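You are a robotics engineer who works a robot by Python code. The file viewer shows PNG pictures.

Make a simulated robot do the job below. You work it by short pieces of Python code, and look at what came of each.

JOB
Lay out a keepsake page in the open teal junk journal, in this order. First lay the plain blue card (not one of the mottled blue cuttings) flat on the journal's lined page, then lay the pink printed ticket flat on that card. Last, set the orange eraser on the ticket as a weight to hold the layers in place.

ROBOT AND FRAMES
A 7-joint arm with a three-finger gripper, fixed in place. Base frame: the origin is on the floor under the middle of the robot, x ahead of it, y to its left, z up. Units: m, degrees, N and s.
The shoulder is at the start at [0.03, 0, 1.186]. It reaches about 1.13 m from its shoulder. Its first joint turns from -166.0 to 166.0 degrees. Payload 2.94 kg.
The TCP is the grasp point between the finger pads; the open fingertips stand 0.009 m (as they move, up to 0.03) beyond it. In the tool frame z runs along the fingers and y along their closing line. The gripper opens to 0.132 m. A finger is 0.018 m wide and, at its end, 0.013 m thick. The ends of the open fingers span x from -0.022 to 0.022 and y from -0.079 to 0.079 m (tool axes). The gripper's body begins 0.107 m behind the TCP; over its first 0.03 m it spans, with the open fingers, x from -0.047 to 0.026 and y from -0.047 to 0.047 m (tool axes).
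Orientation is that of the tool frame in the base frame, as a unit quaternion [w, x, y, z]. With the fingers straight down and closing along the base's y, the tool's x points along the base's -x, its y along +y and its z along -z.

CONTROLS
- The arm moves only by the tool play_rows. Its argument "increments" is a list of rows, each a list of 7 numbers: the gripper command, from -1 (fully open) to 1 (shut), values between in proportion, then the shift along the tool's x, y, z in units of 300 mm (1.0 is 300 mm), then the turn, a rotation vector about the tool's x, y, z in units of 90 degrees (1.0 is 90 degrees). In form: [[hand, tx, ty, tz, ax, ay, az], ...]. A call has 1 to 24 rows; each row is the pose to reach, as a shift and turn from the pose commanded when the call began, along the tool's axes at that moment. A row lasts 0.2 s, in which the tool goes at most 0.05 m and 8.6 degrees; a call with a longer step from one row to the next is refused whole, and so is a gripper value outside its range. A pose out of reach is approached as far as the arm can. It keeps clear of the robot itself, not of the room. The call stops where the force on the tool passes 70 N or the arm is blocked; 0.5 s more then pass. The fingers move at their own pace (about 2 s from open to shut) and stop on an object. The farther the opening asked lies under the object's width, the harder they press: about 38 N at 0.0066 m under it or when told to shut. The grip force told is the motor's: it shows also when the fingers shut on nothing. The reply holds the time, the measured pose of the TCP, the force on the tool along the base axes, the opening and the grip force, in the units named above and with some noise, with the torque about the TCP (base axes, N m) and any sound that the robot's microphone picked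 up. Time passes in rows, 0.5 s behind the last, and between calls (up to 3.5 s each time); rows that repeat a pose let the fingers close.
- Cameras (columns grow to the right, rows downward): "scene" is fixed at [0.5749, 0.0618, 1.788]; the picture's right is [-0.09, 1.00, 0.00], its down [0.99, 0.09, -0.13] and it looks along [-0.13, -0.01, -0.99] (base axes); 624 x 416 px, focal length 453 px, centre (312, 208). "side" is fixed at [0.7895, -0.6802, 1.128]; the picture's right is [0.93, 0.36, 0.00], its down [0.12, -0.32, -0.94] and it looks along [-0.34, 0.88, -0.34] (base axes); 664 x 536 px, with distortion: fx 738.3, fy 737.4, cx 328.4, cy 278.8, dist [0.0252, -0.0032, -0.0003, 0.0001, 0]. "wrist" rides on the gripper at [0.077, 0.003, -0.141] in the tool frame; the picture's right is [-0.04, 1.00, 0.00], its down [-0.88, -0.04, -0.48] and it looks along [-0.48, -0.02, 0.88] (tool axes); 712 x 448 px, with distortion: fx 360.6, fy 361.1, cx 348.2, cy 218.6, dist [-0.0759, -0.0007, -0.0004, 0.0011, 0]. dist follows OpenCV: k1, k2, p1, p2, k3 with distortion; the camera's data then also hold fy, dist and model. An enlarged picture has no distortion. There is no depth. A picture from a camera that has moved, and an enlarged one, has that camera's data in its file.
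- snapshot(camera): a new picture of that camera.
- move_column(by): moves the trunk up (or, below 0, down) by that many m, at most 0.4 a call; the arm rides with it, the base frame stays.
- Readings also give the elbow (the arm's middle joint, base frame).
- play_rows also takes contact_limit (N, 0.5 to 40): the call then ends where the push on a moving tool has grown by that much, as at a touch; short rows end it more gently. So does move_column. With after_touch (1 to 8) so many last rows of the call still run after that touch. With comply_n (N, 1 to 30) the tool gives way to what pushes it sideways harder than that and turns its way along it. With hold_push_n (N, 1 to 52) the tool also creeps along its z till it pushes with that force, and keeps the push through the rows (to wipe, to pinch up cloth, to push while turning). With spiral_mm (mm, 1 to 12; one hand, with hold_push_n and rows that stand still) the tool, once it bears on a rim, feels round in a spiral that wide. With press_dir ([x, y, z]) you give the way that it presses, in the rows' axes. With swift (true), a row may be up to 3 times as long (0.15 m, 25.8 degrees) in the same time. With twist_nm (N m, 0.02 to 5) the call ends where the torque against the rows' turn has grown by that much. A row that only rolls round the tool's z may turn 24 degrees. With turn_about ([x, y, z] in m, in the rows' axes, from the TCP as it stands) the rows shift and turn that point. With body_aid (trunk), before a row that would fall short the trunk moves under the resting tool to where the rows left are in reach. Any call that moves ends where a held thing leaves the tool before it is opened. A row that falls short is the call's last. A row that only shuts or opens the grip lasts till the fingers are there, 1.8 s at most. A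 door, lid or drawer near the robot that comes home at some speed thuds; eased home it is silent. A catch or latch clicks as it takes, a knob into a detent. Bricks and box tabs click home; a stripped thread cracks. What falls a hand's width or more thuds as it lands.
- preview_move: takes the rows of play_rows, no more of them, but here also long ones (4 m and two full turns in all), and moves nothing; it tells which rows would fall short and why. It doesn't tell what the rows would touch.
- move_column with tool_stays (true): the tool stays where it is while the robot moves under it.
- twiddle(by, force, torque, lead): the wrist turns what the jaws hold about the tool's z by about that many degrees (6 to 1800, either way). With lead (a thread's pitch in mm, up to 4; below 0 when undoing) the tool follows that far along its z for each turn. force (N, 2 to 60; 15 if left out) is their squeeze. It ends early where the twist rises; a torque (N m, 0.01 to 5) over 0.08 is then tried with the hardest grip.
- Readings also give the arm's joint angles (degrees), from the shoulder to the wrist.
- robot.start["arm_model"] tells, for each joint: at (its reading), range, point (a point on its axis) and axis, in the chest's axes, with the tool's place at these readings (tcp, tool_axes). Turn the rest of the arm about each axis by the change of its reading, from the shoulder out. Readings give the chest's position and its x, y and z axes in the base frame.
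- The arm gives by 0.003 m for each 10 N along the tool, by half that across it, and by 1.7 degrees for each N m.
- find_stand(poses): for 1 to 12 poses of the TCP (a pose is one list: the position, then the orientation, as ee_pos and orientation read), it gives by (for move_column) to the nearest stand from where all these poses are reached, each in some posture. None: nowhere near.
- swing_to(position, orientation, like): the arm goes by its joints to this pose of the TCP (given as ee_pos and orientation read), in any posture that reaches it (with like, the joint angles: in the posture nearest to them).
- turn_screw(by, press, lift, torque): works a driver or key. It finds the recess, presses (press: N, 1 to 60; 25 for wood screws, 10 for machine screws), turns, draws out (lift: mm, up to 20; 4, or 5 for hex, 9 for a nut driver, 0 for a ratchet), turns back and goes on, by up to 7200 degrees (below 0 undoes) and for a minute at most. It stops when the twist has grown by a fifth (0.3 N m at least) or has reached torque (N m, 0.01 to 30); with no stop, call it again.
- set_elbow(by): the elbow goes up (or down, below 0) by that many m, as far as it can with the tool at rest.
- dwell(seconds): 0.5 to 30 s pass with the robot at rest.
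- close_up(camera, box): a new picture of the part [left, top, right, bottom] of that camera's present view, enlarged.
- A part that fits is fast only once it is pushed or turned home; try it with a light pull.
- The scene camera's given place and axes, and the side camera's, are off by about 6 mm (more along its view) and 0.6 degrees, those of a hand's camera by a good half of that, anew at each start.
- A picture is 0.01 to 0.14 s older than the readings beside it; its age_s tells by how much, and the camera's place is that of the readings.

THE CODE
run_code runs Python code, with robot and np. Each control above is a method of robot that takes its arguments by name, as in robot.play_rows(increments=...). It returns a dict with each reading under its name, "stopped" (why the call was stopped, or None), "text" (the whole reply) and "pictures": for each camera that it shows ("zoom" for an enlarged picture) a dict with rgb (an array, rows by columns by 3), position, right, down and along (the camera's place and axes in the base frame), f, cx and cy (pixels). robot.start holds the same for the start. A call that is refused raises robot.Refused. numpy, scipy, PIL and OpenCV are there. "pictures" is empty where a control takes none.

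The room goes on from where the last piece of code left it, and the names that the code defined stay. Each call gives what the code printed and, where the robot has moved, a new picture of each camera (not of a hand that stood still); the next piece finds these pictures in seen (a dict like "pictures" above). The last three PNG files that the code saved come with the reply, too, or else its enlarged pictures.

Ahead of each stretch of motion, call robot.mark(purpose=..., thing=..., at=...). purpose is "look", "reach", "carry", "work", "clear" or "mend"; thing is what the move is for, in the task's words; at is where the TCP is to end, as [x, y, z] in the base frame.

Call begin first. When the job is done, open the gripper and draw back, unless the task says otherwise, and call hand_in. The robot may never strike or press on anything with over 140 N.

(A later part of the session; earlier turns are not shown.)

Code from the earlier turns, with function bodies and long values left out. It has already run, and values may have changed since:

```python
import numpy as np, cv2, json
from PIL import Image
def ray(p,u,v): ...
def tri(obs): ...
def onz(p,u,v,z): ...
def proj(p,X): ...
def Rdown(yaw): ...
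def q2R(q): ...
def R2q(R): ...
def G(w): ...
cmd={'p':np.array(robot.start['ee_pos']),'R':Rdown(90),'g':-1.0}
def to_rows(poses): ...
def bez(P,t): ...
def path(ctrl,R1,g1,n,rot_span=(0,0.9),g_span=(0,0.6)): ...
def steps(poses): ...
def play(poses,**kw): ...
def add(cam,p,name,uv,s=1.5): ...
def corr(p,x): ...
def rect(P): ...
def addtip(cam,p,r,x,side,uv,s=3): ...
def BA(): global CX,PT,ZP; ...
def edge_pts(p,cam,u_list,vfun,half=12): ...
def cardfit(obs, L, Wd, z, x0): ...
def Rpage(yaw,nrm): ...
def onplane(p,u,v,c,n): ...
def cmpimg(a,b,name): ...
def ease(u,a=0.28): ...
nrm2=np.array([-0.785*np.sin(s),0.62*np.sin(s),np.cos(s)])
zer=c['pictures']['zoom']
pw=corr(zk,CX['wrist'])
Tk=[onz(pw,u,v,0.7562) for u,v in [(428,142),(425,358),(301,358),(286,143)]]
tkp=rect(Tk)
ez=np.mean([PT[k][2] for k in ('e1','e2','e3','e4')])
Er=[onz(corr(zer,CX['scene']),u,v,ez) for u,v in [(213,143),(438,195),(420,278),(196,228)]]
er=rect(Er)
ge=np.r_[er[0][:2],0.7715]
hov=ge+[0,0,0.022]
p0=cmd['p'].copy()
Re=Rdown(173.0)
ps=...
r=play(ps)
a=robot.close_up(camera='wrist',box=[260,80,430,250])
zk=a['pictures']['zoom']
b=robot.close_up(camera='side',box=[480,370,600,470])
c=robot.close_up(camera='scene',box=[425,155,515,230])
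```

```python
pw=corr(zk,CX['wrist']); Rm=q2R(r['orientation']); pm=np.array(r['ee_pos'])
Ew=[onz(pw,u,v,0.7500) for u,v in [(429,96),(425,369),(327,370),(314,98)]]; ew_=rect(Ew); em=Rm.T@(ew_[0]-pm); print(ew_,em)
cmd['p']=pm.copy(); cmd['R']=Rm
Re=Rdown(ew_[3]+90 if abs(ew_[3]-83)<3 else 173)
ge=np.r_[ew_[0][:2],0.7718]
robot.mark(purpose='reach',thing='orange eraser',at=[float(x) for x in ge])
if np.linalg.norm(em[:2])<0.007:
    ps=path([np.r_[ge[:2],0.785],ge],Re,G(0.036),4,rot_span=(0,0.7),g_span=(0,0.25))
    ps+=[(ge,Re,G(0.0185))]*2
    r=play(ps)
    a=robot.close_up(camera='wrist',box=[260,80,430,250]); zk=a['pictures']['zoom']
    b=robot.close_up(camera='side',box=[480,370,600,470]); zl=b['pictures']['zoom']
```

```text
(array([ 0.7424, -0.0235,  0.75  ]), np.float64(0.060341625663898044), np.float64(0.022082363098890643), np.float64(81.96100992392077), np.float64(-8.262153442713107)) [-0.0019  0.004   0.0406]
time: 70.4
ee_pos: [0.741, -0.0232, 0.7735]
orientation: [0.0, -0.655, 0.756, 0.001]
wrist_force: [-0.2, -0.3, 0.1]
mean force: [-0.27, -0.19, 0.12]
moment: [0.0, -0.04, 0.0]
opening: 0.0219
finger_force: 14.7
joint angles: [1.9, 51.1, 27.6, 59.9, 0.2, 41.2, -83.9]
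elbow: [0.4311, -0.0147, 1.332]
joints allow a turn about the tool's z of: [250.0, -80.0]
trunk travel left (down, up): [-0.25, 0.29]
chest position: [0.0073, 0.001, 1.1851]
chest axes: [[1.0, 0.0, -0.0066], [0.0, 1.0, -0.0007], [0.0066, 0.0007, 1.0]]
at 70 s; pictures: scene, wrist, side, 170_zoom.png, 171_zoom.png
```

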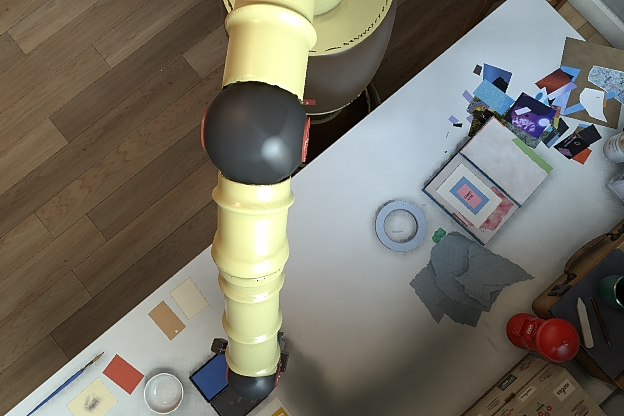

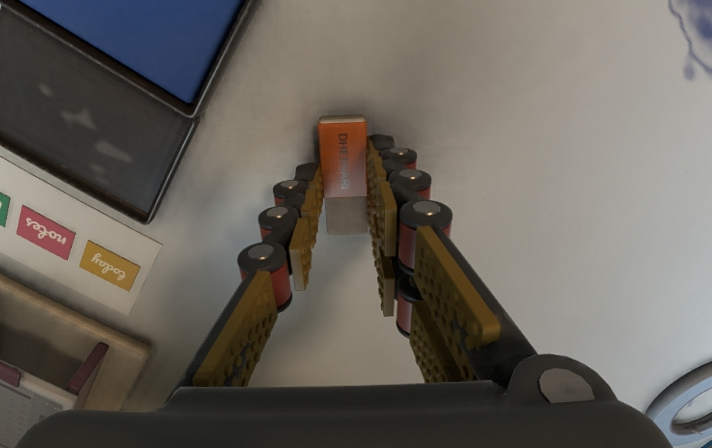

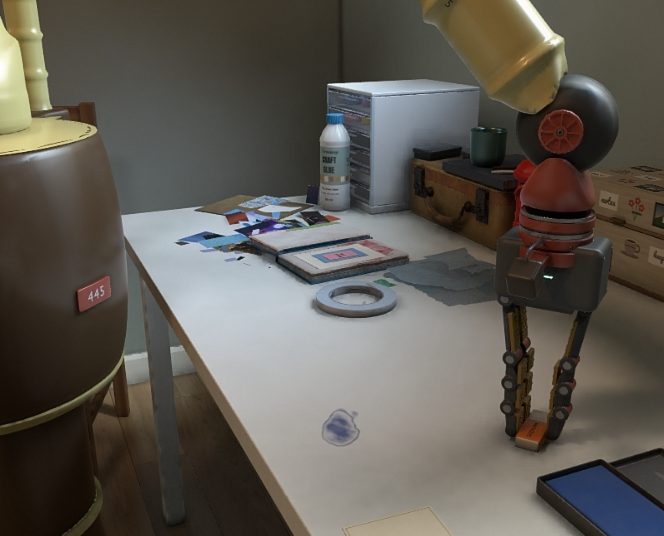

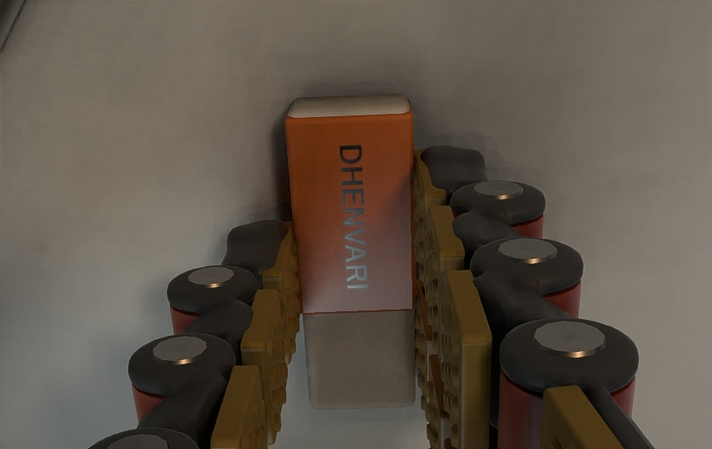

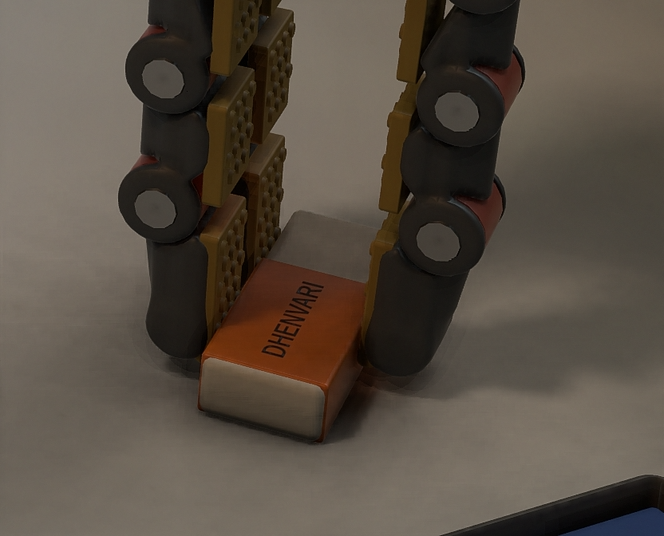

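```python
pw=corr(zk,CX['wrist']); Rm=q2R(r['orientation']); pm=np.array(r['ee_pos'])
Ew=[onz(pw,u,v,0.7503) for u,v in [(412,112),(415,404),(310,409),(286,117)]]; ew_=rect(Ew); em=Rm.T@(ew_[0]-pm); print(ew_,em)
cmd['p']=np.array([0.7412,-0.0233,0.7730]); cmd['R']=Rdown(171.9)
s=np.radians(0.5); nrm3=np.array([-0.785*np.sin(s),0.62*np.sin(s),np.cos(s)])
Rp=Rpage(139.4,nrm3)
touch=np.array([0.3772,0.4000,0.7555])-Rp@np.array([em[0],em[1],0.0346]); hov=touch+[0,0,0.016]
robot.mark(purpose='carry',thing='orange eraser',at=[float(x) for x in touch])
p0=cmd['p'].copy()
ps=path([p0+[0,0,0.11],p0+[-0.02,0.02,0.10],[0.56,0.19,0.87],hov+[0.03,-0.035,0.07],hov+[0,0,0.06],hov],Rp,cmd['g'],20,rot_span=(0.15,0.9))
print(steps(ps)); print(robot.preview_move(increments=to_rows(ps))['text'])
r=play(ps)
a=robot.close_up(camera='wrist',box=[260,80,430,250]); zk=a['pictures']['zoom']
b=robot.close_up(camera='side',box=[295,220,385,280]); zl=b['pictures']['zoom']
```

```text
(array([ 0.7406, -0.0227,  0.7503]), np.float64(0.060071730922489144), np.float64(0.02195695728303105), np.float64(81.7741238228844), np.float64(-7.704345534138715)) [-0.0004  0.0004  0.0232]
(np.float64(0.04466342529970597), np.float64(3.0096140785802086))
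every row is in reach
time: 74.8
ee_pos: [0.375, 0.3992, 0.807]
orientation: [0.001, -0.417, 0.909, -0.001]
wrist_force: [-0.5, -0.1, -0.6]
moment: [-0.02, 0.0, 0.03]
opening: 0.0219
finger_force: 14.1
joint angles: [-49.2, 25.2, 41.5, 89.2, -0.5, 23.8, 0.4]
elbow: [0.2387, 0.2408, 1.4357]
joints allow a turn about the tool's z of: [170.0, -170.0]
trunk travel left (down, up): [-0.25, 0.29]
chest position: [0.0046, 0.0052, 1.1854]
chest axes: [[1.0, 0.0001, -0.0035], [-0.0001, 1.0, -0.0044], [0.0035, 0.0044, 1.0]]
at 75 s; pictures: scene, wrist, side, 175_zoom.png, 176_zoom.png
```

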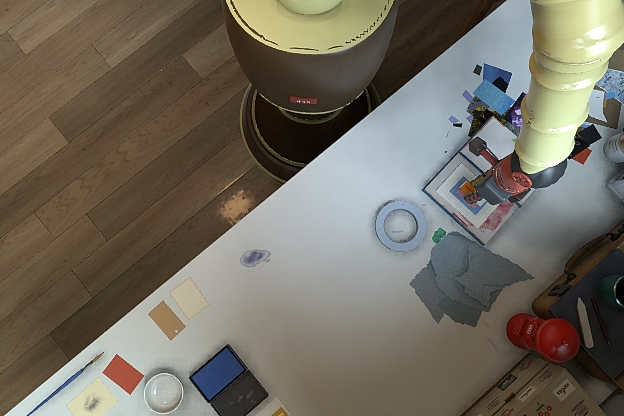

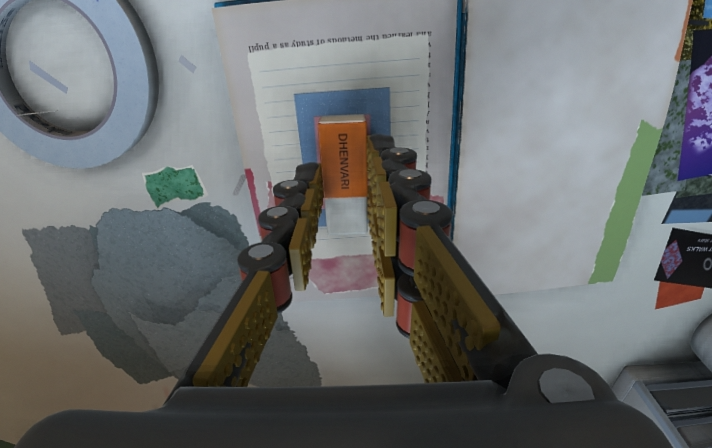

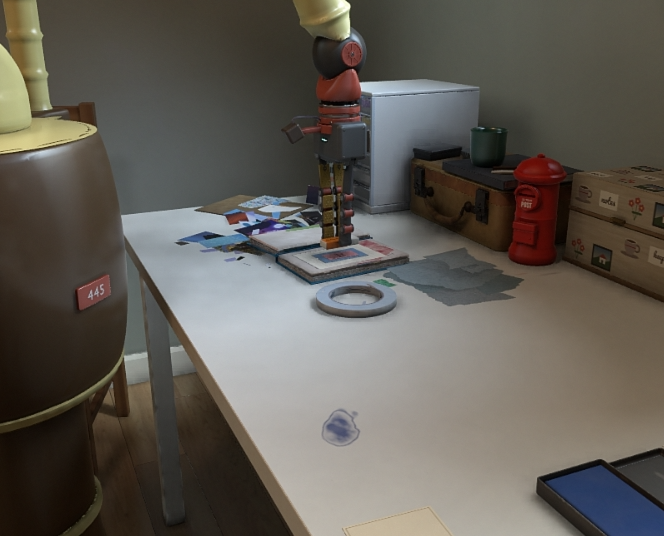

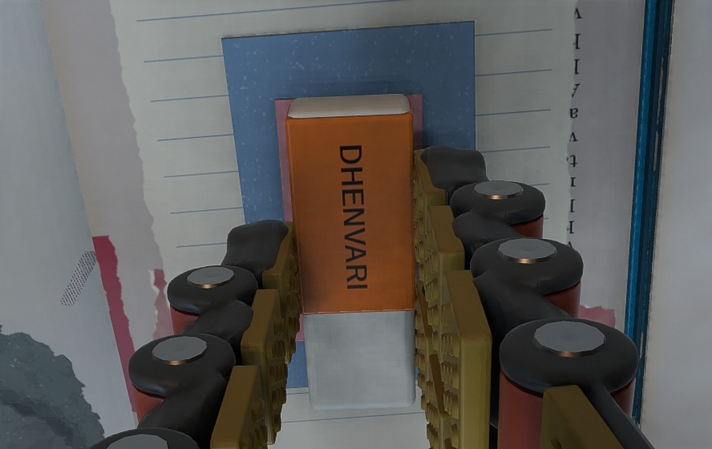

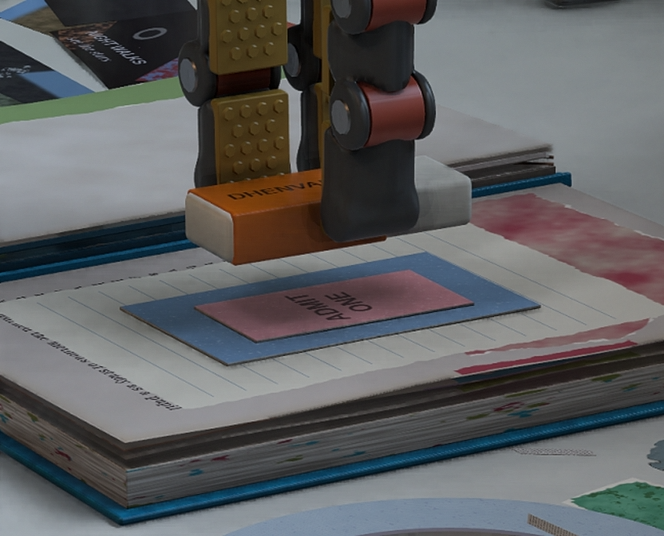

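```python
xw,res,Cn=cardfit([('wrist',zk,'A',(422,93)),('wrist',zk,'D',(274,99))],0.0553,0.030,0.7562,[0.376,0.40,49])
Rm=q2R(r['orientation']); pm=np.array(r['ee_pos'])
cm=Rm.T@(np.r_[xw[:2],0.7562]-pm); print(xw,res,cm)
shift=np.array([cm[0]-em[0],cm[1]-em[1],0]); print(shift)
if np.linalg.norm(shift)<0.007:
    p0=cmd['p'].copy(); R=cmd['R']
    ps=[(p0+R@(shift*min(1,z/0.009)+[0,0,z]),R,cmd['g']) for z in (0.005,0.010,0.013,0.015,0.016,0.017,0.018,0.019,0.020,0.021,0.022,0.023)]
    r=play(ps,contact_limit=2)
    cmd['p']=p0+R@(shift+[0,0,pm[2]-r['ee_pos'][2]])
    b=robot.close_up(camera='side',box=[295,220,385,280]); zl=b['pictures']['zoom']
```

```text
[ 0.3777  0.399  49.4798] [-0.3  0.   0.3 -0. ] [-0.0015 -0.002   0.0508]
[-0.0011 -0.0025  0.    ]
time: 77.2
ee_pos: [0.3793, 0.3991, 0.7886]
orientation: [0.001, -0.417, 0.909, -0.001]
wrist_force: [0.1, 0.0, -0.4]
moment: [0.03, 0.0, -0.02]
opening: 0.0219
finger_force: 14.8
joint angles: [-48.9, 27.4, 42.0, 87.7, -0.5, 22.7, 0.1]
elbow: [0.2432, 0.2458, 1.4259]
joints allow a turn about the tool's z of: [170.0, -170.0]
trunk travel left (down, up): [-0.25, 0.29]
chest position: [0.0047, 0.0052, 1.1854]
chest axes: [[1.0, 0.0, -0.0035], [0.0, 1.0, -0.0044], [0.0035, 0.0044, 1.0]]
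stopped in row 9: the force on the tool changed by as much as was asked; the commanded pose now lies on the row's line, as far along as the tool got
at 77 s; pictures: scene, wrist, side, 179_zoom.png
```

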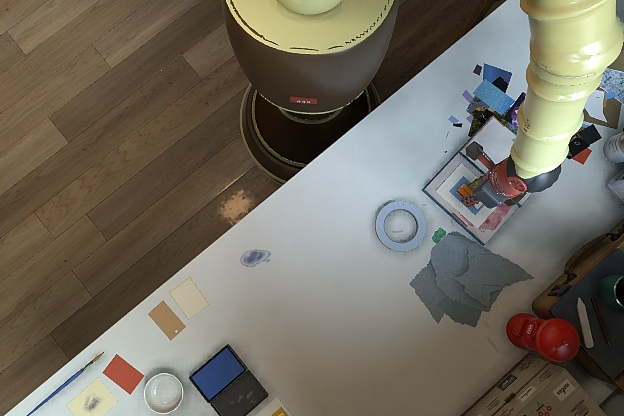

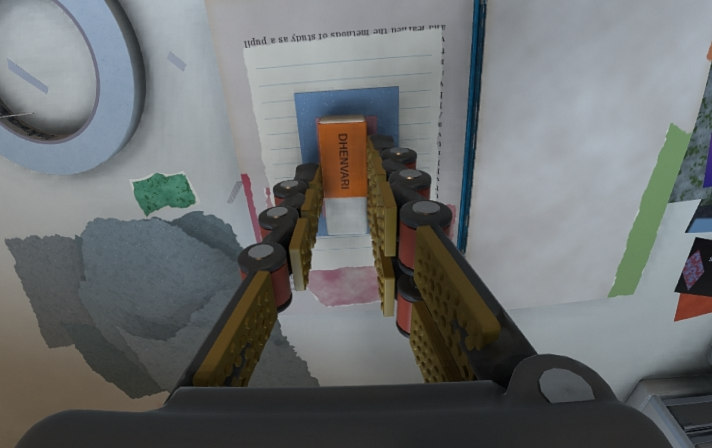

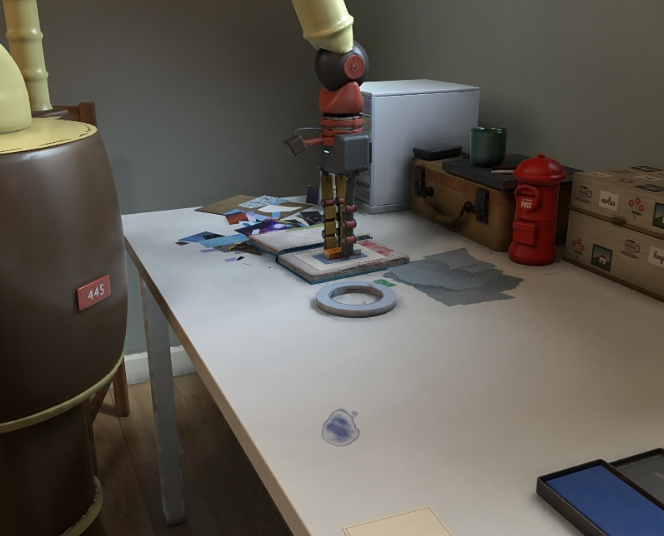

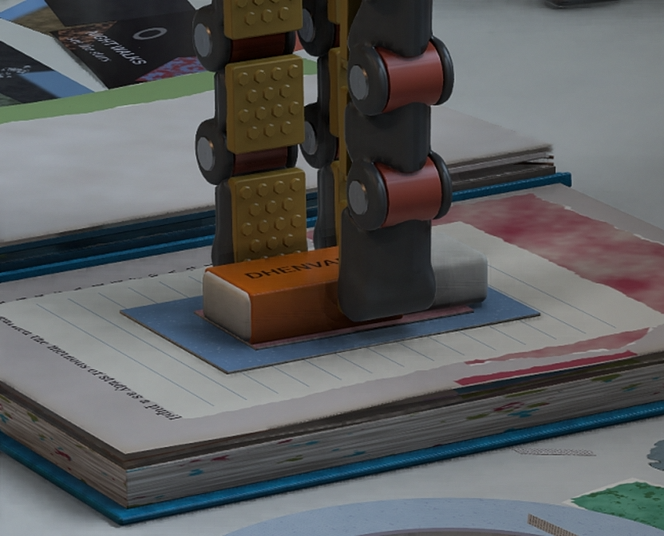

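```python
p0=cmd['p'].copy(); R=cmd['R']
end=p0+np.array([0.0,-0.10,0.15])
robot.mark(purpose='clear',thing='orange eraser',at=[float(x) for x in end])
ps=[(p0,R,G(0.040))]*2
cmd['g']=G(0.040)
ps+=path([p0+[0,0,0.09],p0+[0,-0.01,0.13],end],R,-1.0,9,g_span=(0.3,0.7))
print(steps(ps))
r=play(ps)
c=robot.close_up(camera='scene',box=[425,155,515,230]); zn2=c['pictures']['zoom']
b=robot.close_up(camera='side',box=[295,225,385,285]); zl=b['pictures']['zoom']
```

```text
(np.float64(0.031352091199314286), np.float64(9.614795863187279e-17))
time: 80.5
ee_pos: [0.3821, 0.3021, 0.94]
orientation: [0.001, -0.418, 0.908, -0.004]
wrist_force: [-0.7, 0.3, 0.4]
moment: [0.01, 0.01, 0.0]
opening: 0.132
finger_force: 0.1
joint angles: [-40.9, 5.2, 38.8, 104.4, -0.9, 31.4, -7.8]
elbow: [0.1854, 0.1313, 1.5368]
joints allow a turn about the tool's z of: [180.0, -160.0]
trunk travel left (down, up): [-0.25, 0.29]
chest position: [0.0034, 0.0037, 1.1848]
chest axes: [[1.0, 0.0, -0.0032], [0.0, 1.0, -0.0032], [0.0032, 0.0032, 1.0]]
at 81 s; pictures: scene, wrist, side, 182_zoom.png, 183_zoom.png
```

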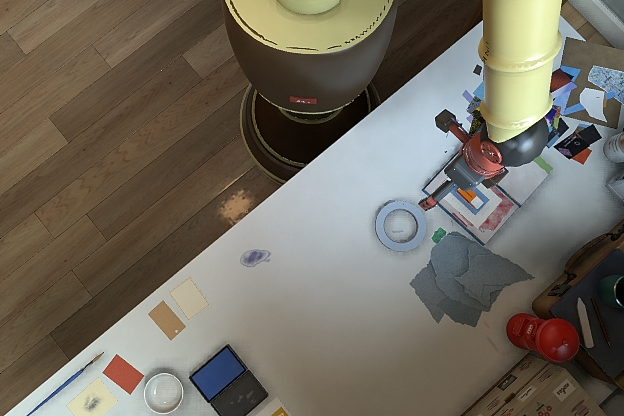

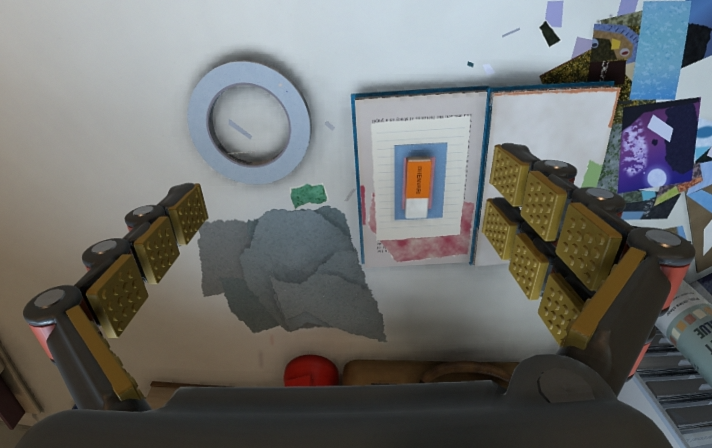

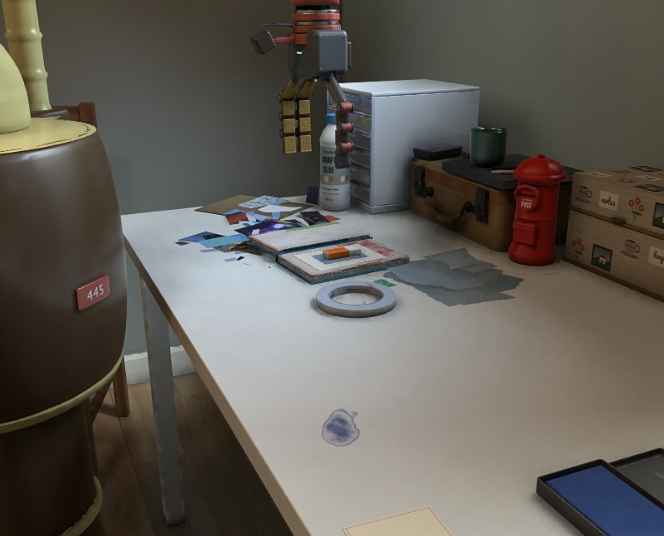

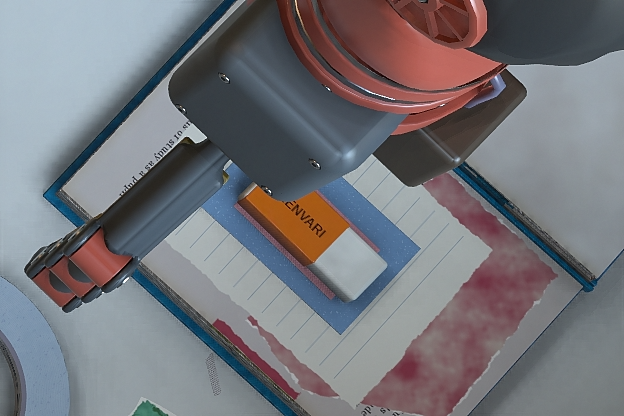

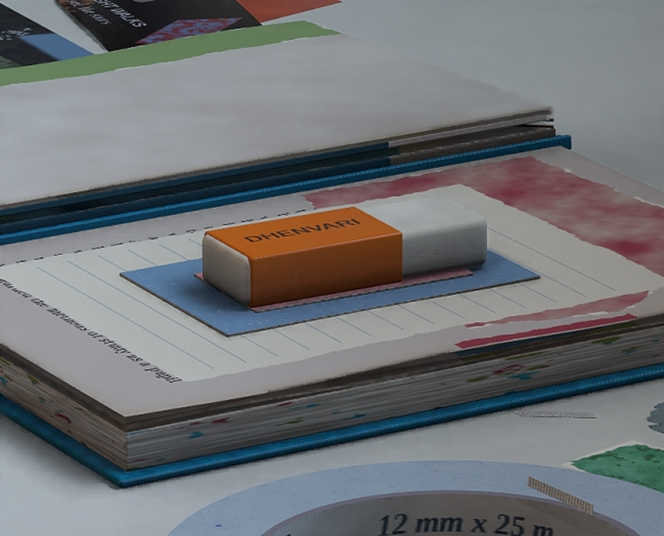

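```python
a=robot.close_up(camera='wrist',box=[370,125,470,235])
b=robot.close_up(camera='side',box=[310,238,375,275])
Image.fromarray(a['pictures']['zoom']['rgb']).save('f_wrist.png'); Image.fromarray(b['pictures']['zoom']['rgb']).save('f_side.png')
cmpimg(robot.start['pictures']['scene']['rgb'],seen['scene']['rgb'],'d_scene.png')
```

```text
at 81 s; pictures: f_wrist.png, f_side.png, d_scene.png
```

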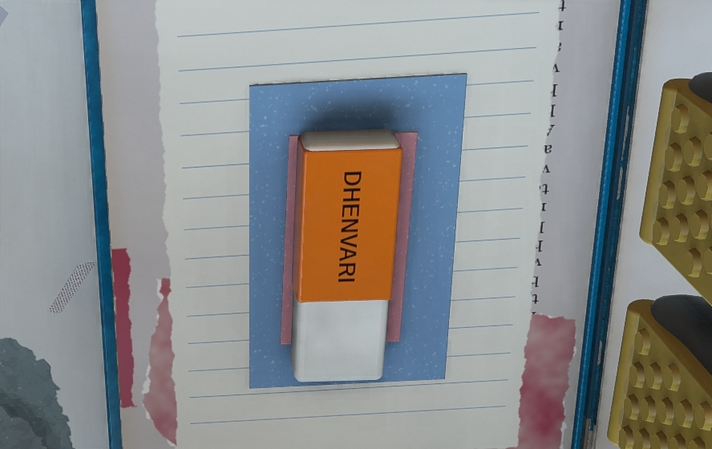

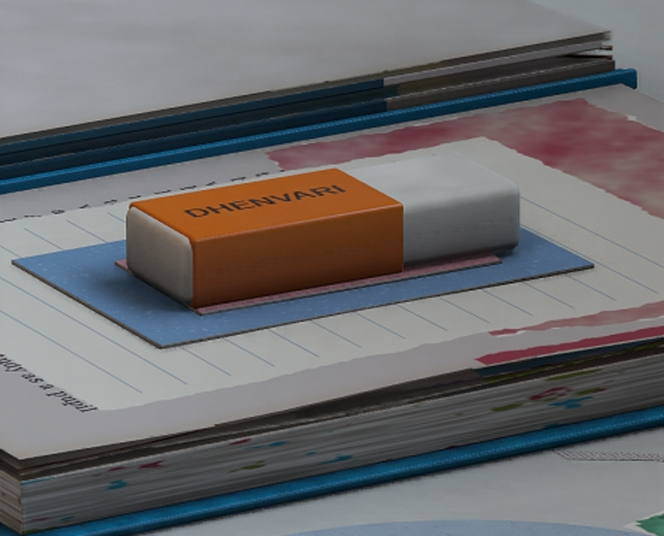

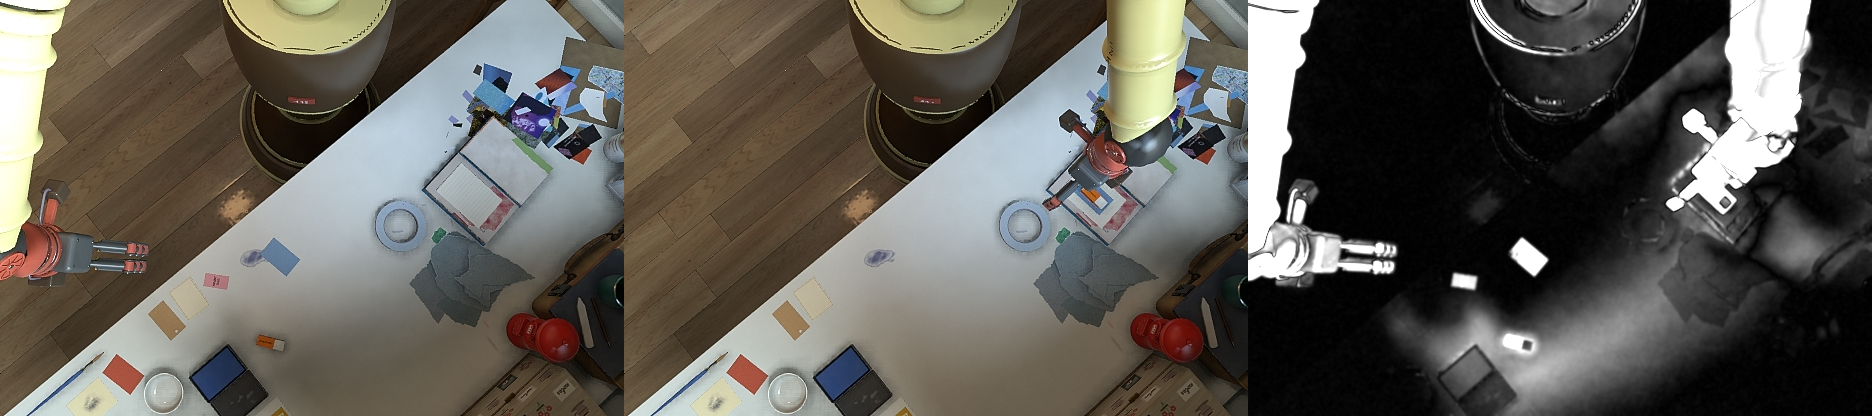

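Request:
hand_in()

```text
Handed in.
```

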